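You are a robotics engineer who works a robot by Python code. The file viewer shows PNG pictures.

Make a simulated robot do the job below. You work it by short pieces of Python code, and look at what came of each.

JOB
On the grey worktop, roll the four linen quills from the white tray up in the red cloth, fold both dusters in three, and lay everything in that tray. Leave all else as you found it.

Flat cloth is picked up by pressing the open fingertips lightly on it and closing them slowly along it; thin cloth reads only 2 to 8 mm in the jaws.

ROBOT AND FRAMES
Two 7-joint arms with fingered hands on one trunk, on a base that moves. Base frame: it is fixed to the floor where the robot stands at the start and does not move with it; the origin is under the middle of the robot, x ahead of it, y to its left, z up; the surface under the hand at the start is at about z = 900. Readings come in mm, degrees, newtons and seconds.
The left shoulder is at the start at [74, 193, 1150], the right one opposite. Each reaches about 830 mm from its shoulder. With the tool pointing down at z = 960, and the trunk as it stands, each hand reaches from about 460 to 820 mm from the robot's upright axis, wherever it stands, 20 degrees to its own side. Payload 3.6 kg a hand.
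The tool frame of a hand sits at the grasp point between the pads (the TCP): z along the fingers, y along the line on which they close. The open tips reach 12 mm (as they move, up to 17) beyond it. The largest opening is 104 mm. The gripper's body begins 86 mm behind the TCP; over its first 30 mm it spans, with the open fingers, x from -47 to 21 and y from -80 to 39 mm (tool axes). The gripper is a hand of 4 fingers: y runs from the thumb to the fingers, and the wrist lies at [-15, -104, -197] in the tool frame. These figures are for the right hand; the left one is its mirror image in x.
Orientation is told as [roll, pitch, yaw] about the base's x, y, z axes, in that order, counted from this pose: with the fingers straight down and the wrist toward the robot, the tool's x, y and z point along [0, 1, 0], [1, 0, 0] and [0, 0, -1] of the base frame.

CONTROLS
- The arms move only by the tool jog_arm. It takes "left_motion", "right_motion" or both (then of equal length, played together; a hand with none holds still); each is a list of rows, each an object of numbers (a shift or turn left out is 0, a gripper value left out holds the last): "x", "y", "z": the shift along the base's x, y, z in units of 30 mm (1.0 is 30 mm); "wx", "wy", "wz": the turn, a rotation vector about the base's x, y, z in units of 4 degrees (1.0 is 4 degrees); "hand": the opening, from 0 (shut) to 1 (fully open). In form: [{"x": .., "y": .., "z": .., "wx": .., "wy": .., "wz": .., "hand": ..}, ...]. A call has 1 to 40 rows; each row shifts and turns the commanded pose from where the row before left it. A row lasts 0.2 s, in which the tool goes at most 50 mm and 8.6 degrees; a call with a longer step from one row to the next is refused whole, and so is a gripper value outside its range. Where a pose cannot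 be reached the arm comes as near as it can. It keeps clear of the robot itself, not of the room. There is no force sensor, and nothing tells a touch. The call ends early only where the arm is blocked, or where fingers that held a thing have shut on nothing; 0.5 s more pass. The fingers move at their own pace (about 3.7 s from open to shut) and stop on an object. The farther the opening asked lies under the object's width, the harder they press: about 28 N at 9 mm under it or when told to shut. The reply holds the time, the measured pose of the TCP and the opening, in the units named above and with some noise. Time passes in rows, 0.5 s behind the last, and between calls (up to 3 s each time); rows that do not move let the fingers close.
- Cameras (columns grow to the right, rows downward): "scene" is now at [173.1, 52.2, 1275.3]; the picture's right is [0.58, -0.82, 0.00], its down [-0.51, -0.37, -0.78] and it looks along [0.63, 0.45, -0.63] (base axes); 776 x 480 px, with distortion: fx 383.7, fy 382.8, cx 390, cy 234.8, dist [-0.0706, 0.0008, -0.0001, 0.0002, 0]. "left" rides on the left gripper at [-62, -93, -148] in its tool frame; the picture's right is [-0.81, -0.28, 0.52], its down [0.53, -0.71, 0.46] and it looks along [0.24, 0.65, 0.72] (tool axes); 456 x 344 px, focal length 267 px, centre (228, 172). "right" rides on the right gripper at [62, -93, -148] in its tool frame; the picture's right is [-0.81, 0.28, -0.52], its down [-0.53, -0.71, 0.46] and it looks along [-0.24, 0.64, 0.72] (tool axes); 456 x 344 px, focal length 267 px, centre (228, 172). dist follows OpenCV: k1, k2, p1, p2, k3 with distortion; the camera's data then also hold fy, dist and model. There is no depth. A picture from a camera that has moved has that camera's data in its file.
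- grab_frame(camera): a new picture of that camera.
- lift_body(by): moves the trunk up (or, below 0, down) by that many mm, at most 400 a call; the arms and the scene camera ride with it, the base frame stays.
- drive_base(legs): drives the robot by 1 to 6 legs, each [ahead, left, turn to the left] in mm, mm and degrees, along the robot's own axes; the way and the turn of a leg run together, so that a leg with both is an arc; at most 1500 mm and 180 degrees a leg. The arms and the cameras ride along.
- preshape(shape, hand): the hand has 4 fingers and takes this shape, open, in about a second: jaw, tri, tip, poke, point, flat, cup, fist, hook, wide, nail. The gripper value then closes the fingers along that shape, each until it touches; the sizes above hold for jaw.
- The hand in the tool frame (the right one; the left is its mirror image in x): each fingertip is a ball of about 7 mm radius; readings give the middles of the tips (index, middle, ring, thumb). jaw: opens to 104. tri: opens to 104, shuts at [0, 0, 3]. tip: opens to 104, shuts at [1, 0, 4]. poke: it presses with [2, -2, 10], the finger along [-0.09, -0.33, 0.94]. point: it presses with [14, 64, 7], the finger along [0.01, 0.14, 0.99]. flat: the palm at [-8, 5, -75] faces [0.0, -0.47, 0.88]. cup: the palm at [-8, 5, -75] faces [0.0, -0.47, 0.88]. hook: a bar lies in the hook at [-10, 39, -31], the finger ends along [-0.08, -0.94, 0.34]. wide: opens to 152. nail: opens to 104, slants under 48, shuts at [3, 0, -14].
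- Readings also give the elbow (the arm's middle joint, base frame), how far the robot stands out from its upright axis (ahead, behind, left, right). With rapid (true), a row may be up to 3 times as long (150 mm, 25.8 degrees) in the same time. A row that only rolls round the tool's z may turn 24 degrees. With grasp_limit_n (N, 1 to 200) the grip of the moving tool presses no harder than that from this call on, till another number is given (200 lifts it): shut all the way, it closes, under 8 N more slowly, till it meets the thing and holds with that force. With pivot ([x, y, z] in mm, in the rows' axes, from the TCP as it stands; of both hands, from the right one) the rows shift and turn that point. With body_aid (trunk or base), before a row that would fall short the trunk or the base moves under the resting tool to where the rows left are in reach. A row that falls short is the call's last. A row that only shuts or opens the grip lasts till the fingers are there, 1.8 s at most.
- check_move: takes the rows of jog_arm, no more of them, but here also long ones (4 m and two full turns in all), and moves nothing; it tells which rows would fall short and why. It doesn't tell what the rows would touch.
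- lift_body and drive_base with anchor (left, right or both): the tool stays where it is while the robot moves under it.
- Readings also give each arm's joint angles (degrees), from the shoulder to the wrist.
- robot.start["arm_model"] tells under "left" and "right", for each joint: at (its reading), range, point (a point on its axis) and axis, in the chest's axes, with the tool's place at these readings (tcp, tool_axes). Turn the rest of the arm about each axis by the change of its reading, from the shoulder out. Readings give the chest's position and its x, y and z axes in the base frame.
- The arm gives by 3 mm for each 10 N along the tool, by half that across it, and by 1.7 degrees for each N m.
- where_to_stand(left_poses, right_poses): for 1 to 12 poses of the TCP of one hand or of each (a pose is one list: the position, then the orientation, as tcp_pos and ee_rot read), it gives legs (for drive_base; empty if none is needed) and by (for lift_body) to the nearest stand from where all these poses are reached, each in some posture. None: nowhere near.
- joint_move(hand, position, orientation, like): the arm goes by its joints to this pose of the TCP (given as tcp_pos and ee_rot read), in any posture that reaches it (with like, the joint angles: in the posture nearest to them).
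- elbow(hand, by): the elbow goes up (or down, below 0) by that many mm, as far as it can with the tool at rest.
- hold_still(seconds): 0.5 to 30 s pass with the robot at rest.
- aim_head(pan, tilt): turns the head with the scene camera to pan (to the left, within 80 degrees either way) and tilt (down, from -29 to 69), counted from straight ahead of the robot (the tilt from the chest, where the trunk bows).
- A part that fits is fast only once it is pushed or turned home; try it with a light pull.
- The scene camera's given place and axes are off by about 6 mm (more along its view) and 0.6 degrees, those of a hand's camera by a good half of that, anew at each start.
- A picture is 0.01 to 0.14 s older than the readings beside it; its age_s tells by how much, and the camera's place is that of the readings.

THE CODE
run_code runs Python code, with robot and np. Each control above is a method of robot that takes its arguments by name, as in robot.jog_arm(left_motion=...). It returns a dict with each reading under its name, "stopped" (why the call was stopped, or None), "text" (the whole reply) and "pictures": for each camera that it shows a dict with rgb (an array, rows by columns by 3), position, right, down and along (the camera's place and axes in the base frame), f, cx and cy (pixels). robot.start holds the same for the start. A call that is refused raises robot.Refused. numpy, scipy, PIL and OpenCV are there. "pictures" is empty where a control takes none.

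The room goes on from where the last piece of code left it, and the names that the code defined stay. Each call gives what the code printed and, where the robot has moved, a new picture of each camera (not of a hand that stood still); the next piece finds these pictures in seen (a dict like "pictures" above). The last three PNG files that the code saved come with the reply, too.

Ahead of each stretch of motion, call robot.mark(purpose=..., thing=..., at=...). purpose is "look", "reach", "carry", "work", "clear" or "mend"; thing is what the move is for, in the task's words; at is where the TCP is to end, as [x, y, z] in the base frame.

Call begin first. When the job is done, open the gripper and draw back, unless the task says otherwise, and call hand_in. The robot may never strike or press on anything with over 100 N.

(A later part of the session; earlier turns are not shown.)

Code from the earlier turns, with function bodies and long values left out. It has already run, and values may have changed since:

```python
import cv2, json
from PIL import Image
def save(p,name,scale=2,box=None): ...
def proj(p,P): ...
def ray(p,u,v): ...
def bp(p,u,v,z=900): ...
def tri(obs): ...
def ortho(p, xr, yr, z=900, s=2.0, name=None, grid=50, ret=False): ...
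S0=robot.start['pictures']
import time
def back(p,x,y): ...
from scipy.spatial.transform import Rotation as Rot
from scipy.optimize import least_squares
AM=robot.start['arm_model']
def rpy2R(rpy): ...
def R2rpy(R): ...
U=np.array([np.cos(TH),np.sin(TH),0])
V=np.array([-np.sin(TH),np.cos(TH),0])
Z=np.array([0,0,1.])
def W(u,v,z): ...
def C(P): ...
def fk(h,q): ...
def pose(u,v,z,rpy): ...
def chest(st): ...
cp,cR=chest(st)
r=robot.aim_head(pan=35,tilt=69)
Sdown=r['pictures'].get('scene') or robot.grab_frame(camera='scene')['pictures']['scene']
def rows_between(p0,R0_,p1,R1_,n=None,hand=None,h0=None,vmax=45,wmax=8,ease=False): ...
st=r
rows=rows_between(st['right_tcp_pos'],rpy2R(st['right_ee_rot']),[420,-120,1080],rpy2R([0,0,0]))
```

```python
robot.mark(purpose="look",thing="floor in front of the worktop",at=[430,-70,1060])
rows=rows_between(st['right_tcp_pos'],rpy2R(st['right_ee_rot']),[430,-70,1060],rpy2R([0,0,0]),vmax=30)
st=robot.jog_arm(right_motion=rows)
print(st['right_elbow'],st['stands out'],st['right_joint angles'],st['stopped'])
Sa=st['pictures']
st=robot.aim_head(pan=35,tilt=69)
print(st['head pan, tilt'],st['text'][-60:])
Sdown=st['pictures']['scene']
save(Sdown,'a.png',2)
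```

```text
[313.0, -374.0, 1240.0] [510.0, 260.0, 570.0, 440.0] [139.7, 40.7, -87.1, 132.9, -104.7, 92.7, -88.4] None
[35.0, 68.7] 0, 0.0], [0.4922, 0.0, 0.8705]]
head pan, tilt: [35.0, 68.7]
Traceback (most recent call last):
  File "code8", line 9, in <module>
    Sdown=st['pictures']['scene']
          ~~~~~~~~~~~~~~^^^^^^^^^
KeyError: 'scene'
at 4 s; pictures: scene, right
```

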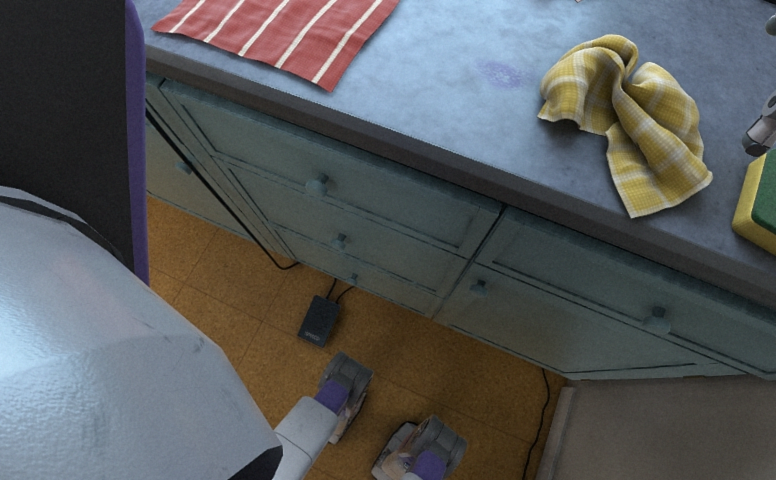

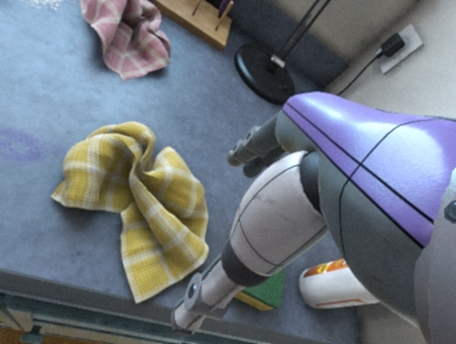

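```python
Sdown=seen['scene']; SR1=seen['right']
def orthoC(p,ur,vr,z=900,s=2.0,name=None,grid=50,raw=False):
    us=np.arange(ur[1],ur[0],-1/s); vs=np.arange(vr[1],vr[0],-1/s)
    Vv,Uu=np.meshgrid(vs,us); P=Uu[...,None]*U+Vv[...,None]*V+z*Z
    uv=proj(p,P).astype(np.float32)
    d=P-p['position']; zz=d@p['along']; rr=np.hypot(d@p['right'],d@p['down'])/np.maximum(zz,1e-6)
    uv[rr>1.6]=-1e4
    im=cv2.remap(np.ascontiguousarray(p['rgb']),uv[...,0],uv[...,1],cv2.INTER_CUBIC)
    if raw: return im
    if grid:
        ov=im.copy()
        xs=range(int(np.ceil(ur[0]/grid)*grid),int(ur[1])+1,grid); ys=range(int(np.ceil(vr[0]/grid)*grid),int(vr[1])+1,grid)
        for x in xs:
            r=int(round((ur[1]-x)*s)); cv2.line(ov,(0,r),(im.shape[1],r),(0,255,255),1)
        for y in ys:
            c=int(round((vr[1]-y)*s)); cv2.line(ov,(c,0),(c,im.shape[0]),(0,255,255),1)
        im=cv2.addWeighted(im,0.72,ov,0.28,0)
        for x in xs:
            r=int(round((ur[1]-x)*s)); cv2.putText(im,str(x),(2,r-2),0,0.45,(0,255,255),1)
        for y in ys:
            c=int(round((vr[1]-y)*s)); cv2.putText(im,str(y),(c+2,12),0,0.45,(0,255,255),1)
    if name: Image.fromarray(im).save(name)
    return im
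Sd2=dict(Sdown); Sd2['rgb']=np.clip(255*(Sdown['rgb']/255.)**0.6,0,255).astype(np.uint8)
orthoC(Sd2,(-250,500),(-600,900),z=0,s=1.0,name='o1.png')
save(Sd2,'a.png',4,(230,230,600,480))
orthoC(Sdown,(350,700),(-350,150),z=905,s=2.5,name='o2.png')
```

```text
at 4 s; pictures: o1.png, a.png, o2.png
```

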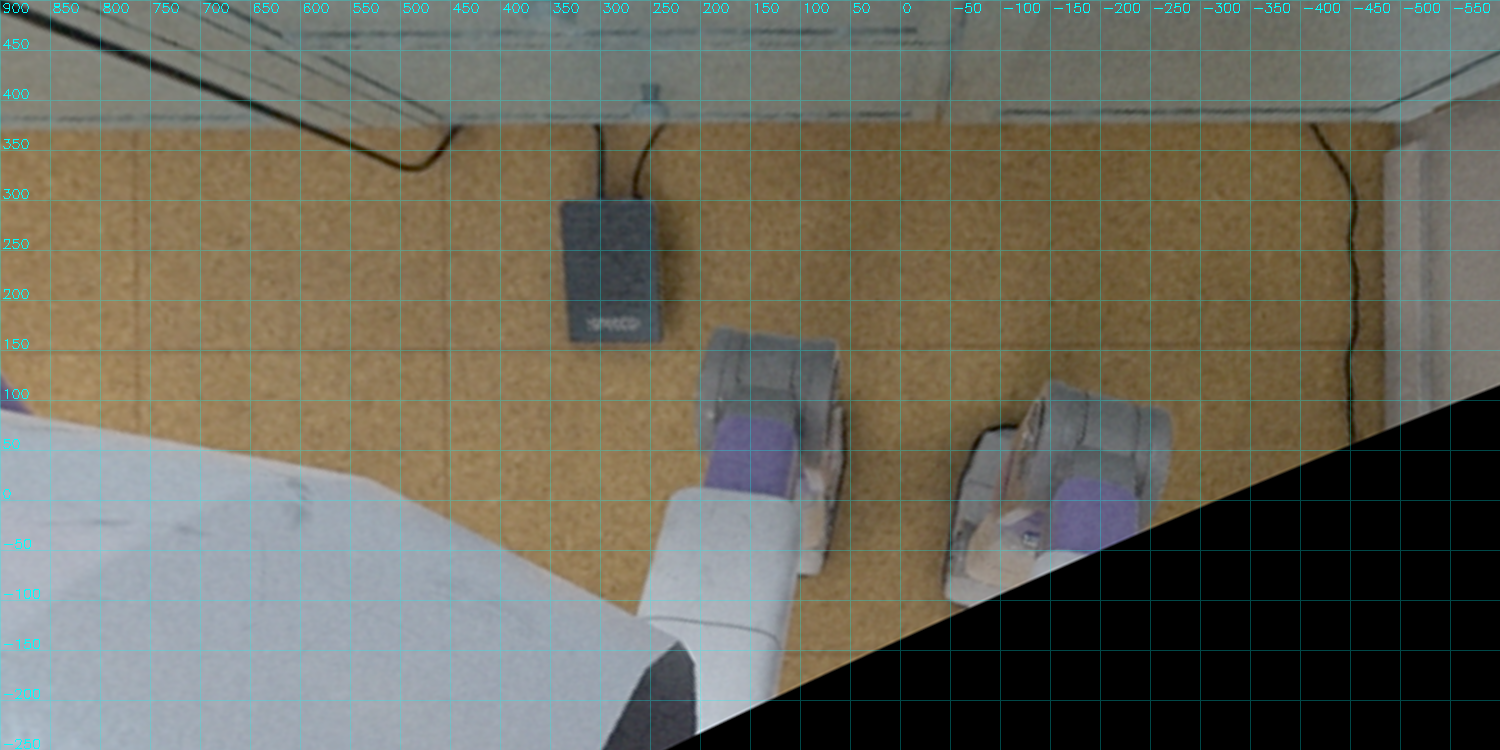

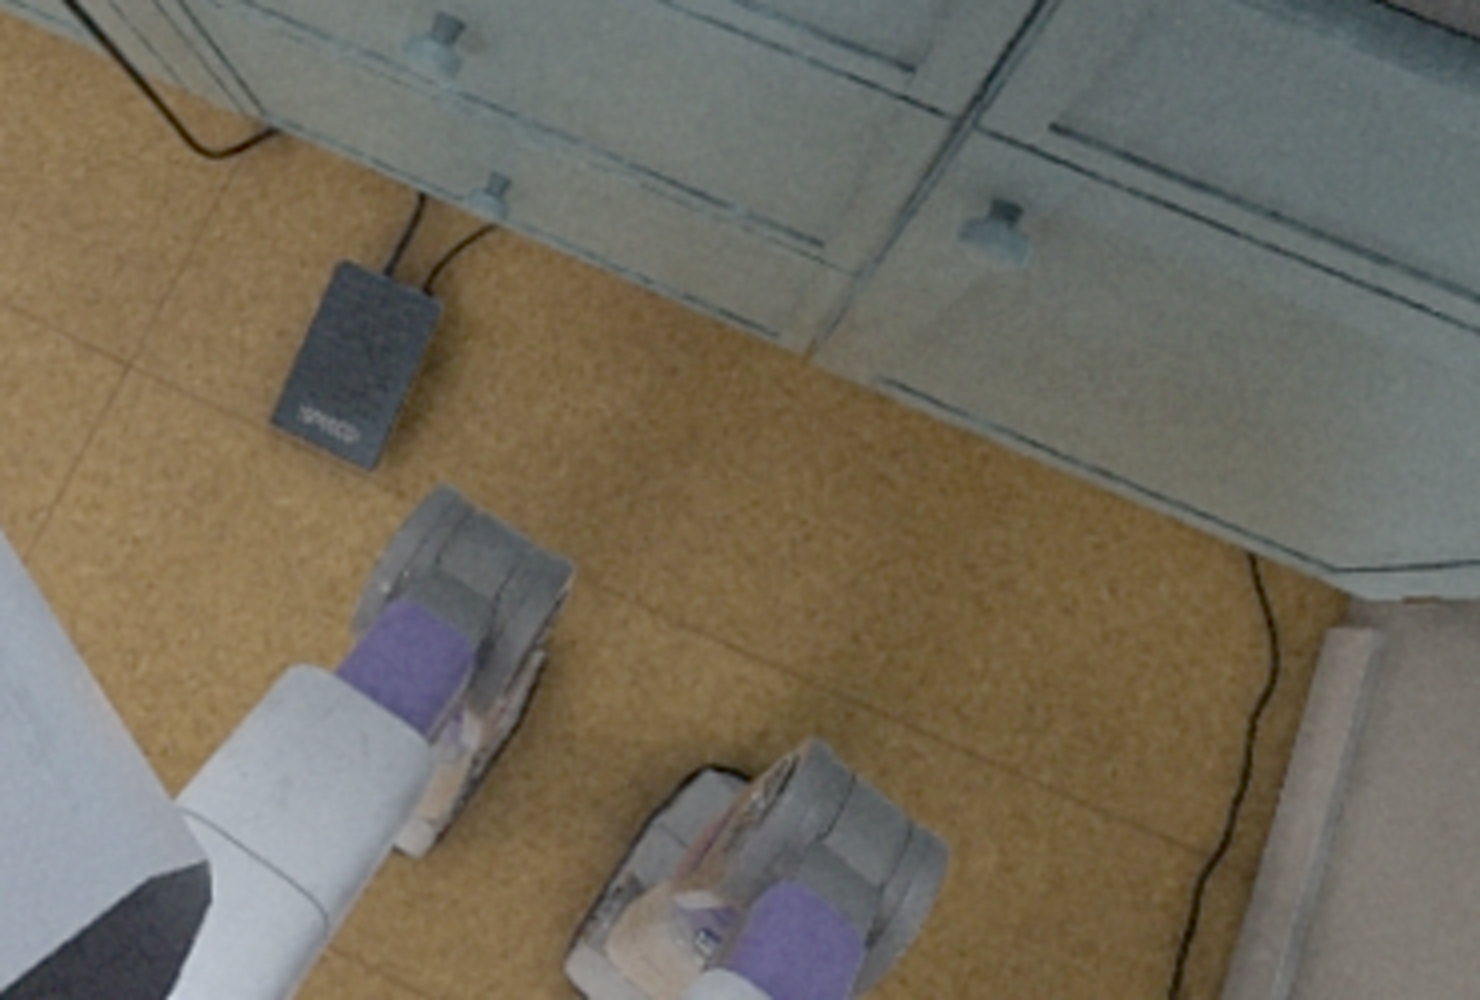

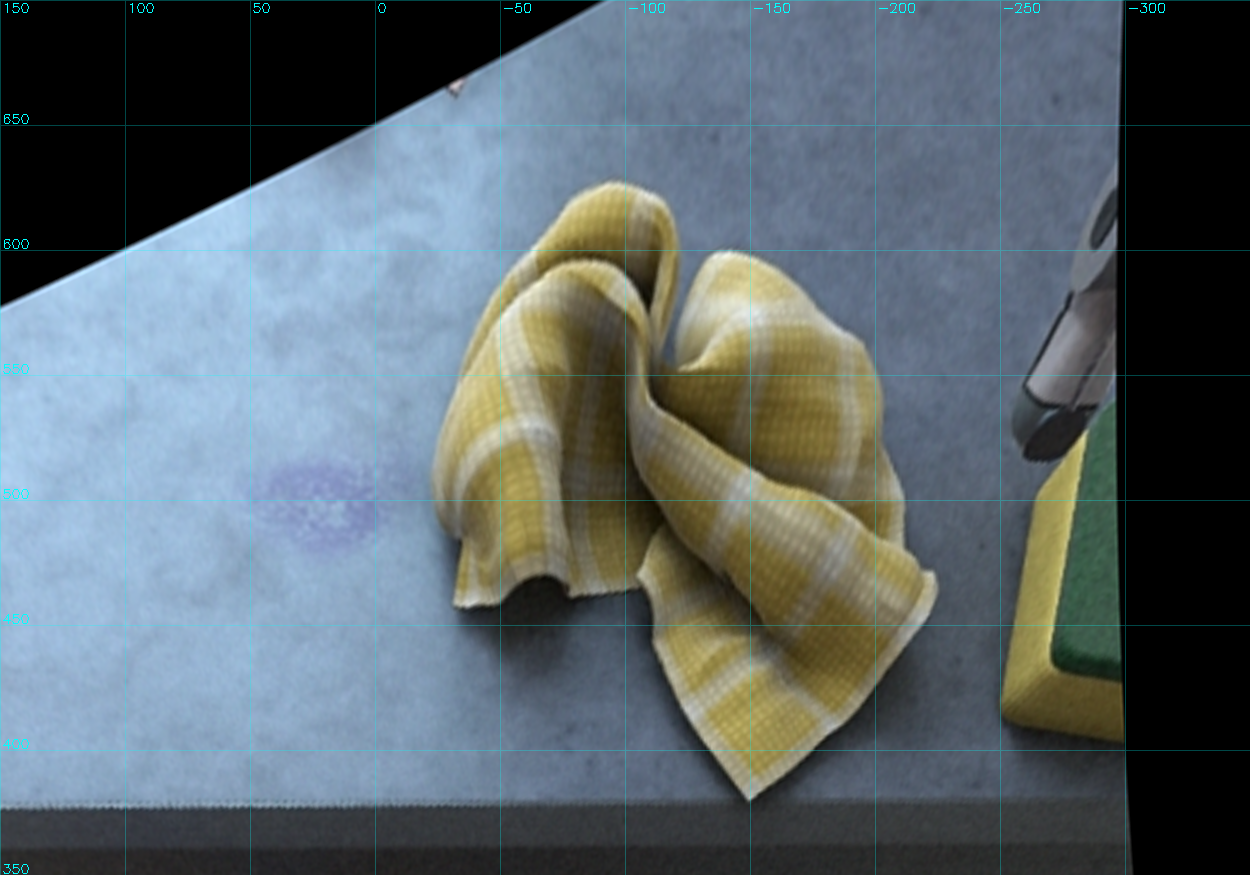

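```python
def chk(h,p1,rpy,st_=None,n=4):
    s=st_ or st
    rows=rows_between(s[h+'_tcp_pos'],rpy2R(s[h+'_ee_rot']),p1,rpy2R(rpy),n=n)
    r=robot.check_move(**{h+'_motion':rows})
    return r
for X in (840,870,900,940,980):
    r=chk('left',[X,193,912],[0,-30,0]);print(X,r['text'][:600]);print()
for X in (300,360,420):
    r=chk('left',[X,193,905],[0,0,0]);print(X,r['text'][:600]);print()
```

```text
840 every row is in reach
left fingertips at the last pose, as now bent (base frame): [[892.0, 187.0, 939.0], [893.0, 204.0, 938.0], [892.0, 221.0, 942.0], [790.0, 193.0, 881.0]]

870 left hand would fall short: row 4 (row 4: the arm is stretched; short by 19.0 mm and 1.0 degrees; the last pose is in reach with the trunk moved by -50.0 mm; with body_aid the robot looks for a place from which the rows are in reach)
left fingertips at the last pose, as now bent (base frame): [[922.0, 187.0, 939.0], [923.0, 204.0, 938.0], [922.0, 221.0, 942.0], [820.0, 193.0, 881.0]]

900 left hand would fall short: row 4 (row 4: joint 1, 2 at its end (1 is at the shoulder); short by 116.0 mm and 6.0 degrees; the last pose is in reach with the trunk moved by -200.0 mm; with body_aid the robot looks for a place from which the rows are in reach)
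left fingertips at the last pose, as now bent (base frame): [[952.0, 187.0, 939.0], [953.0, 204.0, 938.0], [952.0, 221.0, 942.0], [850.0, 193.0, 881.0]]

940 left hand would fall short: row 4 (row 4: joint 2 at its end (1 is at the shoulder); short by 158.0 mm and 8.0 degrees; no clear posture reaches the last pose from here; it does with the base 100.0 mm ahead and 0.0 to the left and the trunk moved by -150.0; with body_aid the robot looks for a place from which the rows are in reach)
left fingertips at the last pose, as now bent (base frame): [[992.0, 187.0, 939.0], [993.0, 204.0, 938.0], [992.0, 221.0, 942.0], [890.0, 193.0, 881.0]]

980 left hand would fall short: row 3, 4 (row 3: joint 2 at its end (1 is at the shoulder); short by 27.0 mm and 1.0 degrees; no clear posture reaches the last pose from here; it does with the base 200.0 mm ahead and 0.0 to the left; with body_aid the robot looks for a place from which the rows are in reach)
left fingertips at the last pose, as now bent (base frame): [[1032.0, 187.0, 939.0], [1033.0, 204.0, 938.0], [1032.0, 221.0, 942.0], [930.0, 193.0, 881.0]]

300 left hand would fall short: row 1, 2, 3, 4 (row 1: joint 4 at its end (1 is at the shoulder); short by 4.0 mm and 0.0 degrees; the last pose is in reach with the trunk moved by 150.0 mm; with body_aid the robot looks for a place from which the rows are in reach)
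left fingertips at the last pose, as now bent (base frame): [[358.0, 187.0, 902.0], [359.0, 204.0, 901.0], [360.0, 221.0, 905.0], [241.0, 193.0, 903.0]]

360 left hand would fall short: row 2, 3, 4 (row 2: joint 4 at its end (1 is at the shoulder); short by 57.0 mm and 0.0 degrees; the last pose is in reach with the trunk moved by 100.0 mm; with body_aid the robot looks for a place from which the rows are in reach)
left fingertips at the last pose, as now bent (base frame): [[418.0, 187.0, 902.0], [419.0, 204.0, 901.0], [420.0, 221.0, 905.0], [301.0, 193.0, 903.0]]

420 left hand would fall short: row 2, 3, 4 (row 2: joint 4 at its end (1 is at the shoulder); short by 23.0 mm and 0.0 degrees; another posture of the arm reaches the last pose; with body_aid the robot looks for a place from which the rows are in reach)
left fingertips at the last pose, as now bent (base frame): [[478.0, 187.0, 902.0], [479.0, 204.0, 901.0], [480.0, 221.0, 905.0], [361.0, 193.0, 903.0]]
at 4 s; pictures: scene
```

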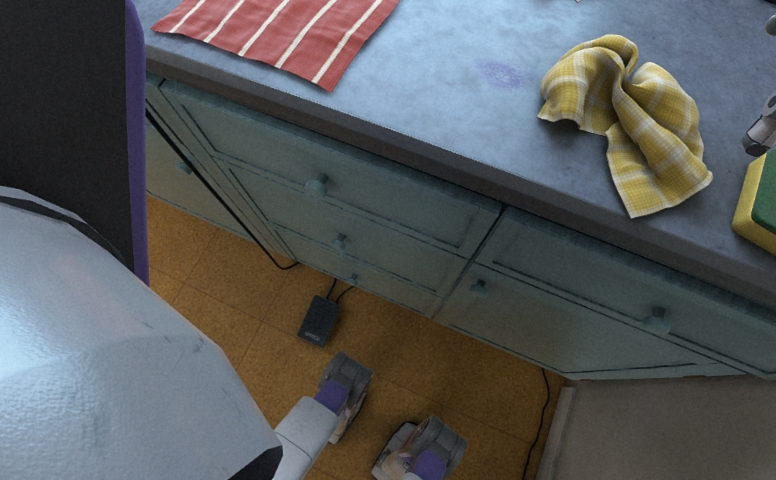

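```python
robot.mark(purpose="look",thing="worktop and lamp",at=st['right_tcp_pos'])
st=robot.aim_head(pan=5,tilt=28)
print(st['head pan, tilt'],st['text'][-60:])
def grab(c='scene'): return robot.grab_frame(camera=c)['pictures'][c]
S1=grab()
save(S1,'a.png',2)
```

```text
[5.1, 28.1] .0, 0.0], [0.4922, 0.0, 0.8705]]
head pan, tilt: [5.1, 28.1]
at 5 s; pictures: scene, a.png
```

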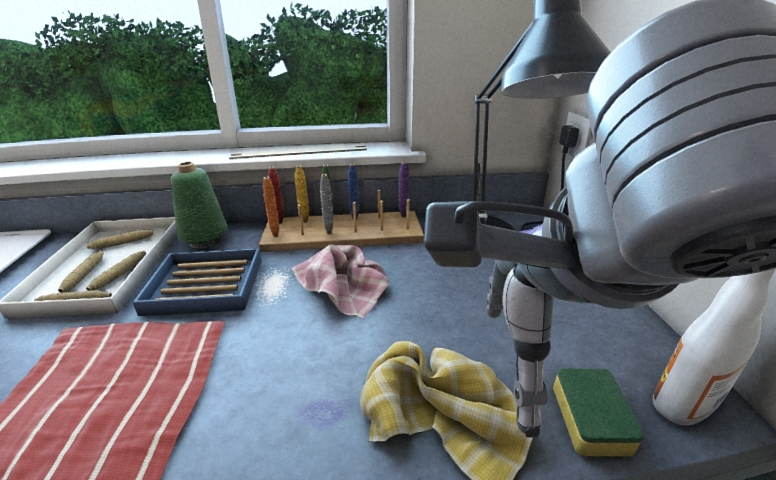

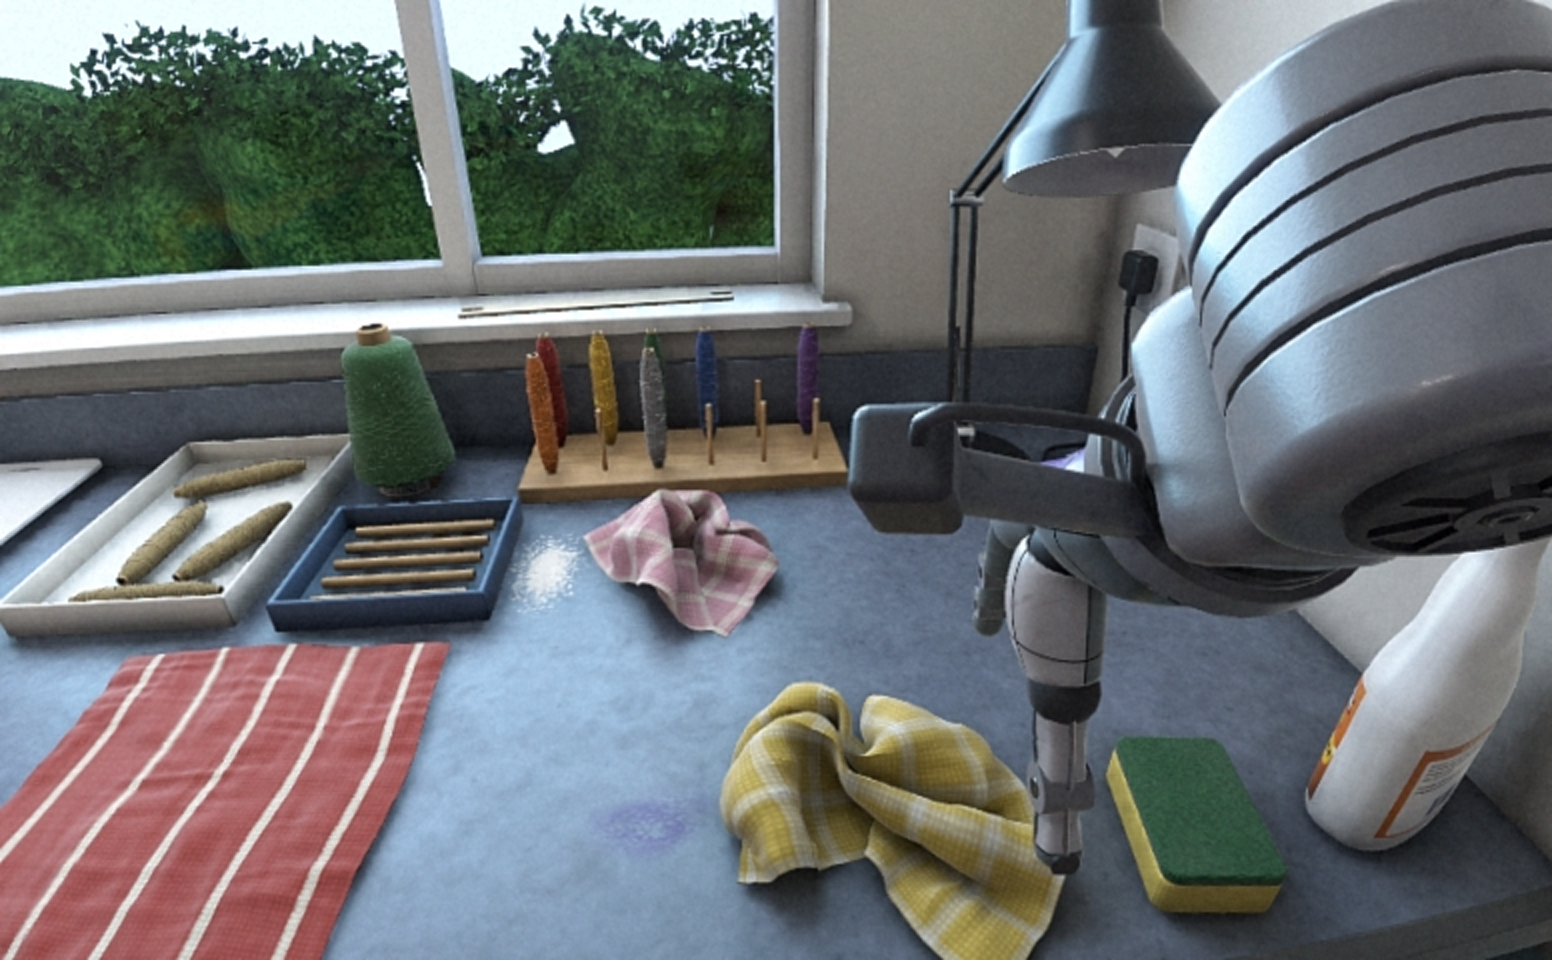

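```python
print('bottle',C(bp(S1,683,402,900)))
X,e=tri([(S1,503,91),(S0['right'],397,17)]);print('shade rim left',C(X),e)
X,e=tri([(S1,568,135),(S0['right'],387,73),(SR1,392,44)]);print('plug',C(X),e)
X,e=tri([(S1,186,165),(S0['scene'],422,58),(S0['left'],141,45)]);print('cone top',C(X),e)
print('wall',C(bp(S1,740,390,900)), 'sponge',C(bp(S1,582,455,900)),C(bp(S1,556,392,900)))
def ik_all(h,P,R,cp,cR,n=24,q0=None,seed=0):
    # P,R in robot-base frame
    m=AM[h];lo=np.array(m['range'])[:,0];hi=np.array(m['range'])[:,1]
    Pc=cR.T@(np.asarray(P,float)-cp);Rc=cR.T@R
    rng=np.random.default_rng(seed);out=[]
    for i in range(n):
        q=np.clip(q0,lo+.1,hi-.1) if (q0 is not None and i==0) else rng.uniform(lo,hi)
        def f(q):
            p_,R_,_=fk(h,q);return np.r_[p_-Pc,200*Rot.from_matrix(R_@Rc.T).as_rotvec()]
        s=least_squares(f,q,bounds=(lo,hi),max_nfev=60)
        if np.linalg.norm(s.fun)<1.5:
            pts=fk(h,s.x)[2]@cR.T+cp;out.append((s.x.round(),pts[3].round(),np.minimum(s.x-lo,hi-s.x).min().round()))
    return out
t0=time.time()
for o in ik_all('right',[420,-90,1030],rpy2R([0,0,35]),cp,cR,n=25): print(o)
print(time.time()-t0)
```

```text
bottle [ 451.1 -420.4  900. ]
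shade rim left [ 690.8 -226.8 1221.9] [array([-0.1,  5.4]), array([ 4.3, -4.7])]
plug [ 930.3 -474.5 1100.8] [array([-0.1,  5.1]), array([ 2.1, -2.7]), array([ 1.4, -1.1])]
cone top [ 899.1  277.7 1081.5] [array([-0.5,  0.3]), array([0.1, 2.1]), array([-1.5, -1.9])]
wall [ 453.9 -512.3  900. ] sponge [ 406.5 -257.5  900. ] [ 490.  -267.9  900. ]
(array([ -14.,  128.,   56.,  136.,  -97.,   48., -128.]), array([ 232., -423., 1292.]), np.float64(8.0))
(array([ 117.,   55.,  -70.,  136., -104.,   78., -134.]), array([ 274., -433., 1152.]), np.float64(8.0))
(array([ 127.,   57.,  -81.,  136., -102.,   72., -132.]), array([ 267., -438., 1181.]), np.float64(8.0))
(array([   8.,  147.,   28.,  136.,  -91.,   22., -124.]), array([ 197., -351., 1391.]), np.float64(0.0))
(array([ 97.,  47., -47., 136.,  71., -93.,  42.]), array([ 291., -408., 1083.]), np.float64(8.0))
(array([ -1., 137.,  39., 136.,  86., -34.,  54.]), array([ 214., -392., 1347.]), np.float64(8.0))
(array([104.,  51., -55., 136.,  73., -87.,  44.]), array([ 285., -421., 1111.]), np.float64(8.0))
(array([  83.,   33.,  -28.,  136.,   64., -110.,   34.]), array([ 305., -351., 1011.]), np.float64(5.0))
(array([ 165.,   52., -124.,  136.,   83.,  -48.,   52.]), array([ 233., -422., 1291.]), np.float64(5.0))
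(array([  98.,   48.,  -48.,  136., -108.,   92., -138.]), array([ 290., -410., 1087.]), np.float64(8.0))
(array([-11., 130.,  52., 136.,  84., -45.,  53.]), array([ 229., -416., 1306.]), np.float64(8.0))
(array([120.,  56., -73., 136.,  76., -76.,  47.]), array([ 272., -435., 1160.]), np.float64(8.0))
1.8114888668060303
at 5 s; pictures: none, as the robot has not moved
```

```python
def base_now(s=None):
    s=s or st; x,y,h=s['robot x, y, heading']; c=C([x,y,0]); return float(c[0]),float(c[1]),round(h-11,1)
def leg_to(u,v,hd,frm=None):
    # arc leg in the robot's own axes, from frm (u,v,heading in worktop axes)
    u0,v0,h0=frm or base_now()
    a=np.radians(h0); d=np.array([u-u0,v-v0]); loc=np.array([d[0]*np.cos(a)+d[1]*np.sin(a),-d[0]*np.sin(a)+d[1]*np.cos(a)])
    t=np.radians(hd-h0)
    if abs(t)>1e-3:
        A=np.array([[np.sin(t),-(1-np.cos(t))],[1-np.cos(t),np.sin(t)]])/t
        loc=np.linalg.solve(A,loc)
    return [float(loc[0]),float(loc[1]),float(hd-h0)]
robot.mark(purpose="look",thing="pedal on the floor",at=st['left_tcp_pos'])
st=robot.aim_head(pan=25,tilt=69)
robot.mark(purpose="reach",thing="linen quills",at=[float(a) for a in np.array(st['left_tcp_pos'])+W(-10,85,0)])
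t0=st['t']
st=robot.drive_base(legs=[leg_to(-10,85,base_now()[2])])
print(st['text'],st['t']-t0,base_now())
p=grab()
Sd2=dict(p); Sd2['rgb']=np.clip(255*(p['rgb']/255.)**0.6,0,255).astype(np.uint8)
orthoC(Sd2,(-250,500),(-400,900),z=0,s=1.0,name='o1.png');
```

```text
t: 8.4
left_tcp_pos: [318.2, 451.7, 1110.5]
left_ee_rot: [0.0, 0.0, 0.0]
left_width: 103.6
left_shape: jaw
left_fingertips: [[-6.3, 57.4, 3.2], [11.0, 59.5, 3.6], [28.2, 59.8, 0.3], [-0.6, -59.0, 1.2]]
left_joint angles: [-7.6, 78.0, 81.9, 131.9, 92.6, -97.7, 30.3]
left_elbow: [29.0, 585.0, 1119.0]
right_tcp_pos: [404.1, 11.6, 1060.0]
right_ee_rot: [0.0, 0.0, -0.1]
right_width: 103.6
right_shape: jaw
right_fingertips: [[6.3, 58.4, 3.7], [-10.7, 59.5, 3.1], [-28.4, 58.4, 0.0], [-0.2, -59.1, 2.2]]
right_joint angles: [139.8, 40.6, -87.1, 133.0, -104.8, 92.7, -88.3]
right_elbow: [287.0, -292.0, 1240.0]
trunk travel left (down, up): [-384.0, 152.0]
robot x, y, heading: [-24.3, 81.1, -0.0]
stands out: [510.0, 260.0, 570.0, 440.0]
chest position: [30.6, 81.6, 1160.1]
chest axes: [[0.8705, -0.0001, -0.4922], [0.0, 1.0, -0.0003], [0.4922, 0.0003, 0.8705]]
head pan, tilt: [25.0, 68.7] 1.7000000000000002 (-8.4, 84.2, -11.0)
at 8 s; pictures: scene, right, left, o1.png
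```

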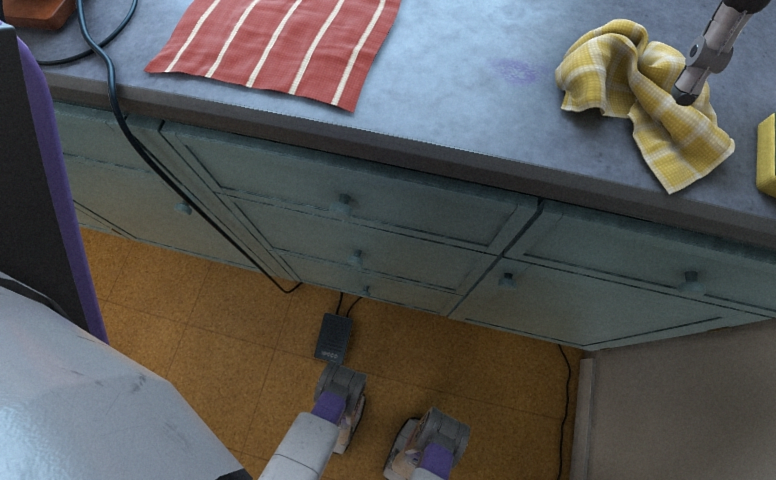

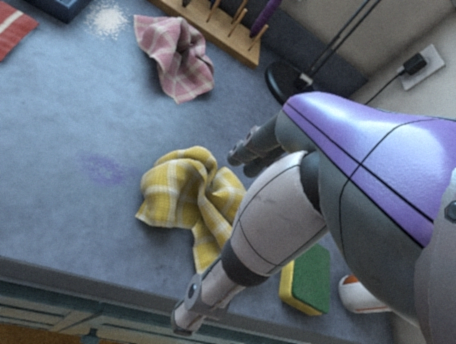

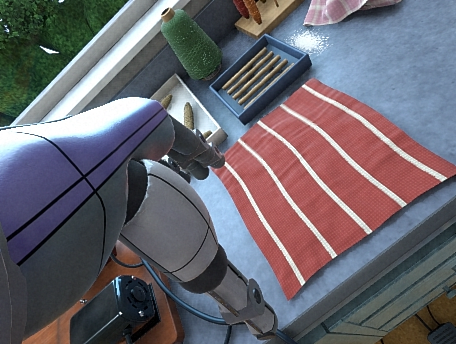

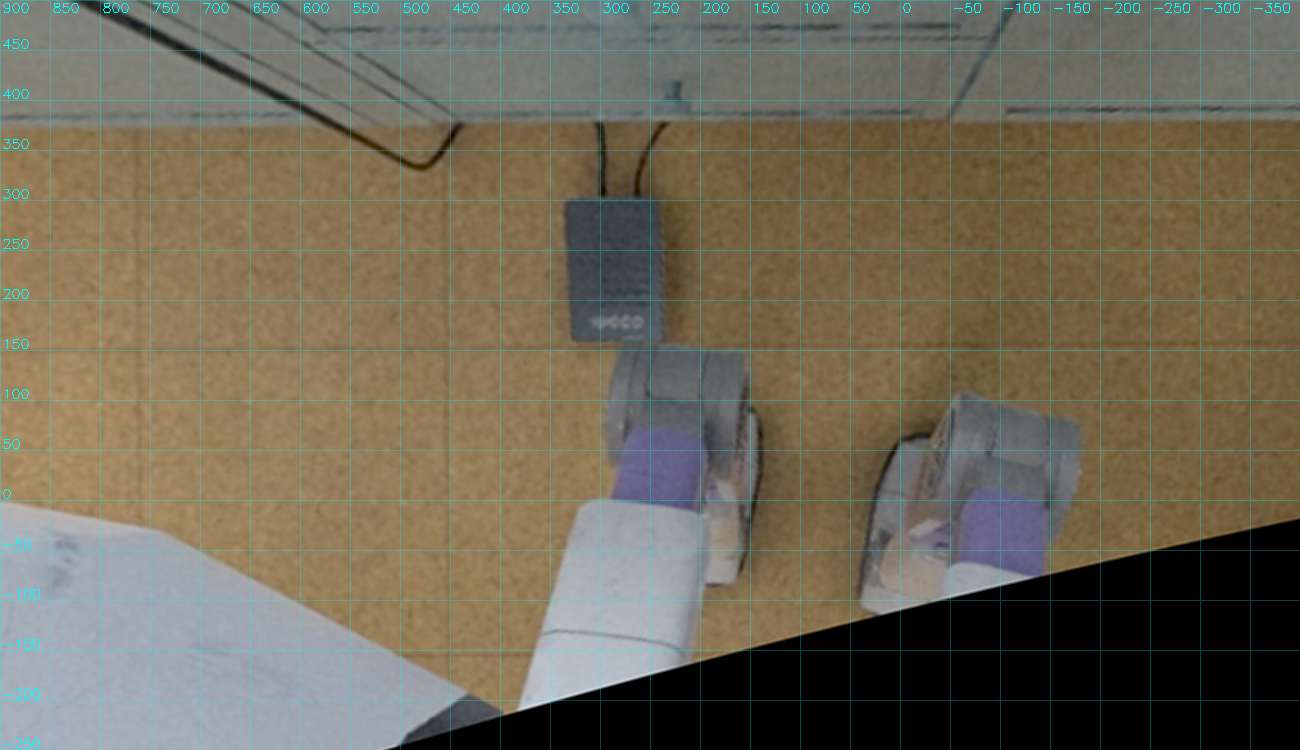

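```python
SL1=seen['left']; SR2=seen['right']; Sd3=seen['scene']
a=orthoC(S0['scene'],(690,1020),(340,590),z=914,s=2.6,grid=20)
b=orthoC(S1,(690,1020),(340,590),z=914,s=2.6,grid=20)
c=orthoC(SL1,(690,1020),(340,590),z=914,s=2.6,grid=20)
Image.fromarray(np.hstack([a,b,c])).save('o1.png')
CP0=np.array([57.2,1.6,1160.1]);CR0=np.array(robot.start['chest axes']).T
def RC(roll,pitch,yaw): return rpy2R([roll,pitch,yaw+11])
def stand_chest(u,v,hd,dz=0,dx=0):
    Rz=Rot.from_euler('z',hd+11,degrees=True).as_matrix()
    return W(u,v,0)+Rz@(np.array([56.3+dx,0,1160.1+dz])),Rz@CR0
def best(h,P,R,ch,n=10,side=None):
    o=ik_all(h,P,R,*ch,n=n)
    if side is not None: o=[a for a in o if a[0][5]*side>0]
    return sorted(o,key=lambda a:-a[2])[:2]
ch=stand_chest(60,400,-30)
for nm,P,R in [('q2',W(833,492,915),RC(15,0,-91)),('q3',W(827,418,915),RC(25,0,-111)),('q3b',W(827,418,915),RC(-15,0,69)),('q1',W(743,455,915),RC(0,0,1)),('q4',W(953,478,915),RC(0,-25,26)),('put',W(520,310,915),RC(0,0,0))]:
    print(nm,[(a[0].tolist(),C(a[1]).tolist(),a[2]) for a in best('left',P,R,ch,n=14,side=-1)])
```

```text
q2 [([-42.0, 137.0, 13.0, 40.0, -164.0, -59.0, -114.0], [522.8, 598.2, 1197.0], np.float64(0.0))]
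q3 [([90.0, 35.0, -6.0, 42.0, 64.0, -91.0, -106.0], [515.3, 565.1, 1050.0], np.float64(24.0)), ([133.0, 21.0, 147.0, 42.0, -105.0, -75.0, -147.0], [529.0, 499.2, 1195.0], np.float64(0.0))]
q3b [([85.0, 18.0, -12.0, 63.0, -18.0, -105.0, 92.0], [492.6, 479.8, 1003.0], np.float64(10.0)), ([91.0, 31.0, -40.0, 63.0, 11.0, -105.0, 108.0], [513.5, 529.7, 1039.0], np.float64(10.0))]
q1 [([90.0, 67.0, -60.0, 102.0, 47.0, -78.0, 64.0], [473.3, 705.6, 1093.0], np.float64(37.0)), ([61.0, 31.0, 3.0, 102.0, 13.0, -100.0, 26.0], [442.0, 586.4, 936.0], np.float64(15.0))]
q4 [([94.0, 30.0, -37.0, 38.0, -8.0, -59.0, 66.0], [516.7, 520.0, 1051.0], np.float64(36.0)), ([96.0, 31.0, -44.0, 38.0, -3.0, -59.0, 69.0], [519.6, 524.5, 1057.0], np.float64(36.0))]
put [([119.0, 46.0, -98.0, 134.0, 52.0, -102.0, 117.0], [528.1, 589.1, 1146.0], np.float64(10.0)), ([108.0, 47.0, -86.0, 135.0, 47.0, -108.0, 111.0], [523.8, 593.0, 1105.0], np.float64(7.0))]
at 8 s; pictures: o1.png
```

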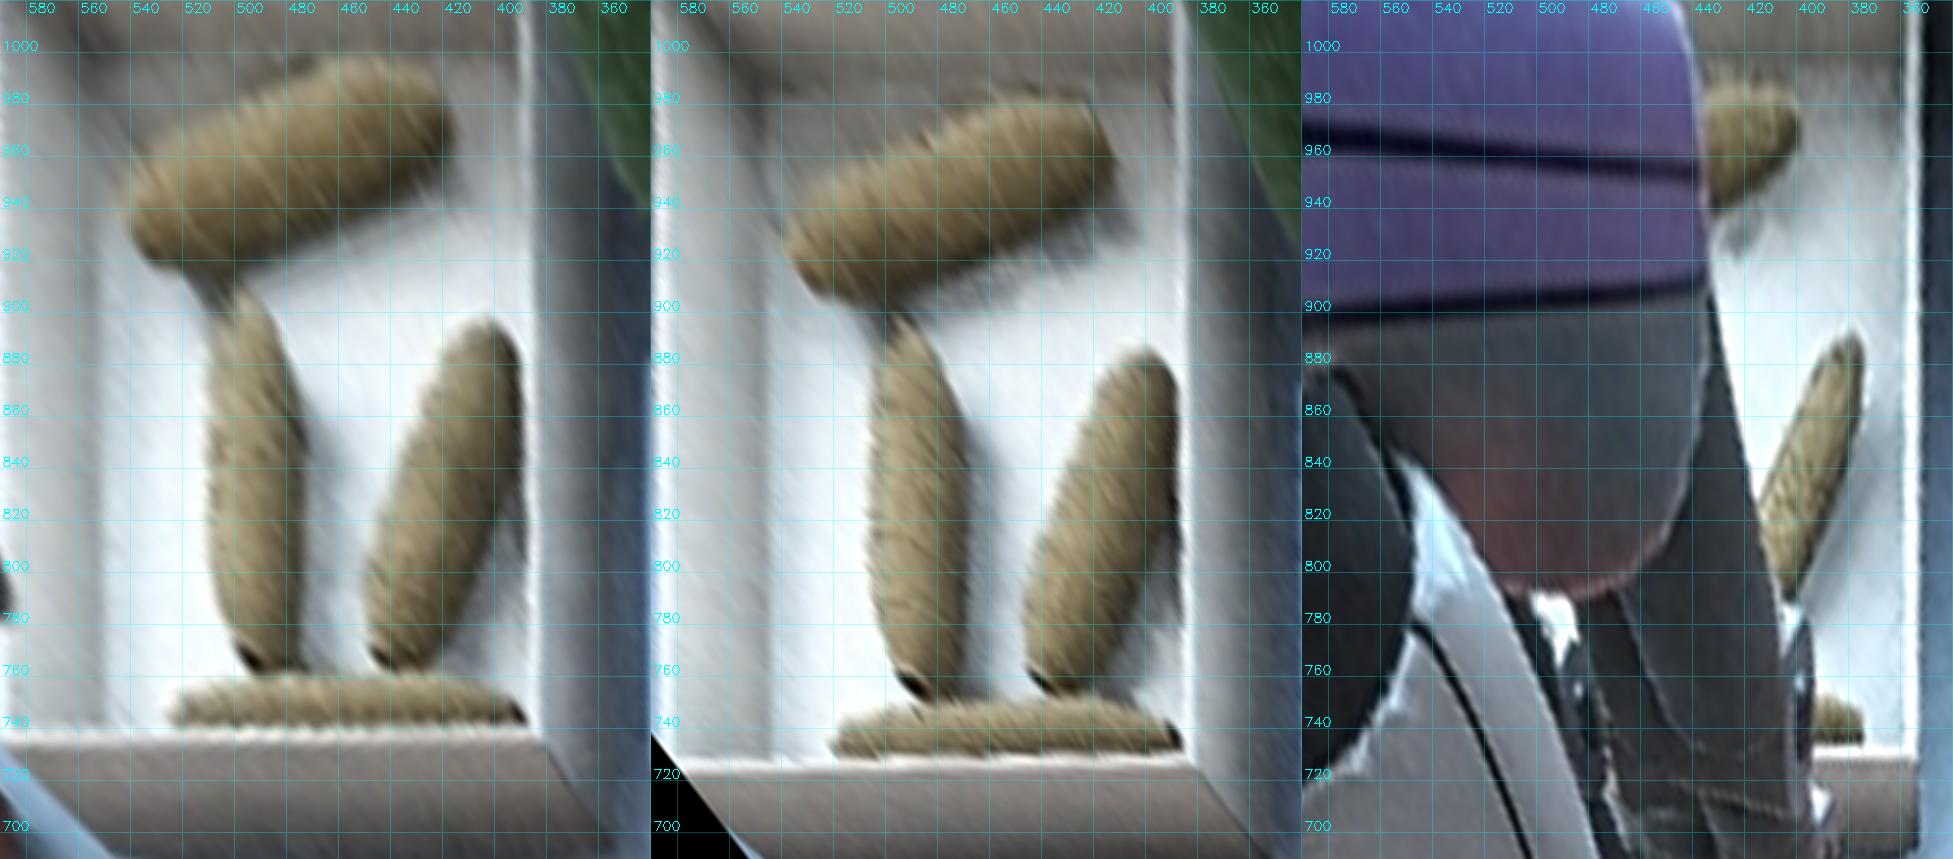

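```python
robot.mark(purpose="reach",thing="linen quills",at=[float(a) for a in W(543,548,1110)])
t0=st['t']
st=robot.drive_base(legs=[leg_to(-12,335,-11),leg_to(60,400,-30,frm=(-12,335,-11))])
print(st['stopped'],st['t']-t0,base_now(),st['text'][-100:])
Sd4=grab()
st=robot.aim_head(pan=25,tilt=40)
print(st['head pan, tilt'])
Sd2=dict(Sd4); Sd2['rgb']=np.clip(255*(Sd4['rgb']/255.)**0.6,0,255).astype(np.uint8)
orthoC(Sd2,(-150,500),(0,800),z=0,s=1.0,name='o1.png');
```

```text
stopped in leg 1: the robot was blocked (the scanner: something stands in the base's way); the commanded pose is now the measured one 2.9000000000000004 (-8.9, 97.6, -11.1) locked (the scanner: something stands in the base's way); the commanded pose is now the measured one
[24.9, 40.0]
at 13 s; pictures: scene, right, left, o1.png
```

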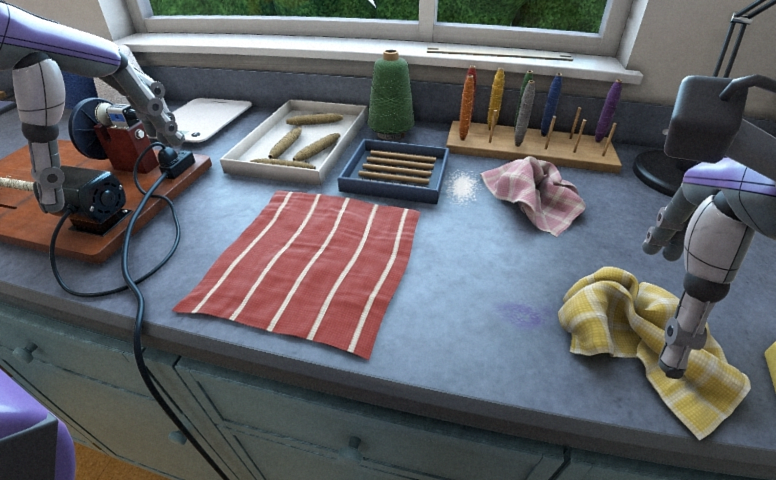

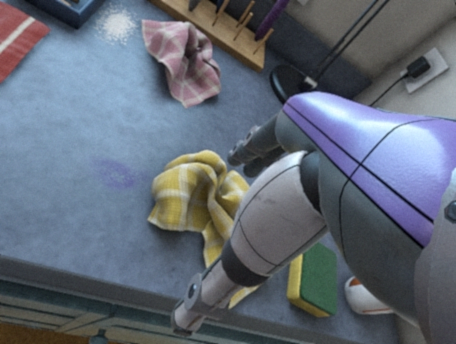

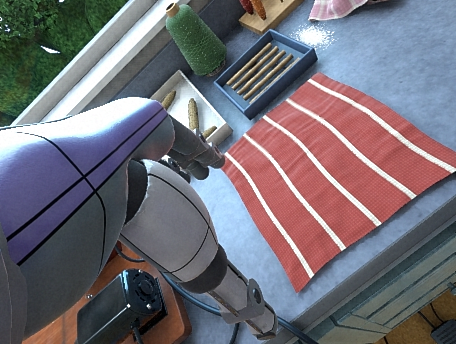

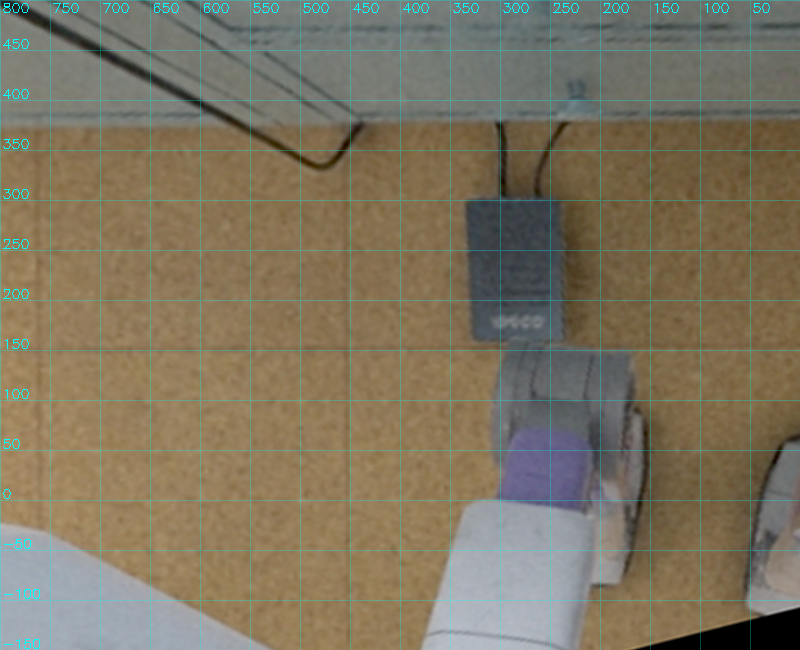

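```python
S2=seen['scene'];SL2=seen['left'];SR3=seen['right']
for stand in [(135,10,-11),(105,555,-35)]:
    ch=stand_chest(*stand); print(stand)
    L=[('q2',W(828,490,915),RC(-20,0,89)),('q3',W(822,418,915),RC(-20,0,69))] if stand[1]<100 else [('q2',W(828,490,915),RC(5,0,-91)),('q3',W(822,418,915),RC(15,0,-111))]
    for nm,P,R in L+[('q1',W(740,455,915),RC(0,0,1)),('q4',W(948,478,915),RC(0,-27 if stand[1]<100 else -15,24)),('put',W(520,310,915),RC(0,0,0))]:
        print(nm,[(a[0].tolist(),C(a[1]).tolist(),float(a[2])) for a in best('left',P,R,ch,n=30,side=-1)])
```

```text
(135, 10, -11)
q2 [([85.0, 16.0, 40.0, 63.0, -46.0, -77.0, 58.0], [515.5, 236.0, 1003.0], 38.0), ([82.0, 20.0, 32.0, 63.0, -38.0, -80.0, 62.0], [507.0, 255.0, 995.0], 35.0)]
q3 [([78.0, 62.0, -39.0, 81.0, 33.0, -81.0, 95.0], [430.2, 420.6, 1059.0], 34.0), ([76.0, 60.0, -34.0, 81.0, 30.0, -82.0, 94.0], [430.4, 416.5, 1050.0], 33.0)]
q1 [([55.0, 84.0, -26.0, 84.0, 78.0, -53.0, 11.0], [345.9, 479.8, 1119.0], 60.0), ([83.0, 86.0, -58.0, 84.0, 81.0, -49.0, 12.0], [347.1, 480.6, 1136.0], 60.0)]
q4 [([96.0, 49.0, -58.0, 35.0, 33.0, -28.0, 42.0], [493.6, 359.4, 1076.0], 33.0), ([91.0, 46.0, -41.0, 35.0, 27.0, -30.0, 33.0], [493.3, 352.3, 1061.0], 33.0)]
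put []
(105, 555, -35)
q2 [([90.0, 45.0, -32.0, 56.0, 81.0, -82.0, -60.0], [570.5, 718.3, 1056.0], 33.0), ([90.0, 45.0, -34.0, 56.0, 82.0, -82.0, -61.0], [571.5, 718.1, 1058.0], 33.0)]
q3 [([94.0, 36.0, -34.0, 50.0, 81.0, -82.0, -81.0], [575.9, 667.4, 1060.0], 33.0), ([94.0, 35.0, -32.0, 50.0, 79.0, -83.0, -81.0], [575.3, 664.4, 1057.0], 32.0)]
q1 [([126.0, 54.0, -106.0, 104.0, 54.0, -78.0, 93.0], [579.2, 747.2, 1167.0], 37.0), ([116.0, 55.0, -93.0, 104.0, 50.0, -83.0, 89.0], [578.8, 750.3, 1138.0], 32.0)]
q4 [([109.0, 29.0, -79.0, 40.0, 29.0, -71.0, 80.0], [579.6, 612.7, 1102.0], 38.0), ([104.0, 28.0, -65.0, 40.0, 18.0, -73.0, 75.0], [575.8, 609.3, 1086.0], 38.0)]
put [([138.0, 16.0, -116.0, 114.0, 70.0, -89.0, 135.0], [551.9, 548.8, 1235.0], 26.0), ([112.0, 21.0, -90.0, 114.0, 52.0, -112.0, 122.0], [570.2, 569.7, 1113.0], 3.0)]
at 13 s; pictures: none, as the robot has not moved
```

```python
save(S2,'a.png',5,(0,40,240,280))
save(S0['scene'],'b.png',5,(20,20,260,260))
```

```text
at 13 s; pictures: a.png, b.png
```

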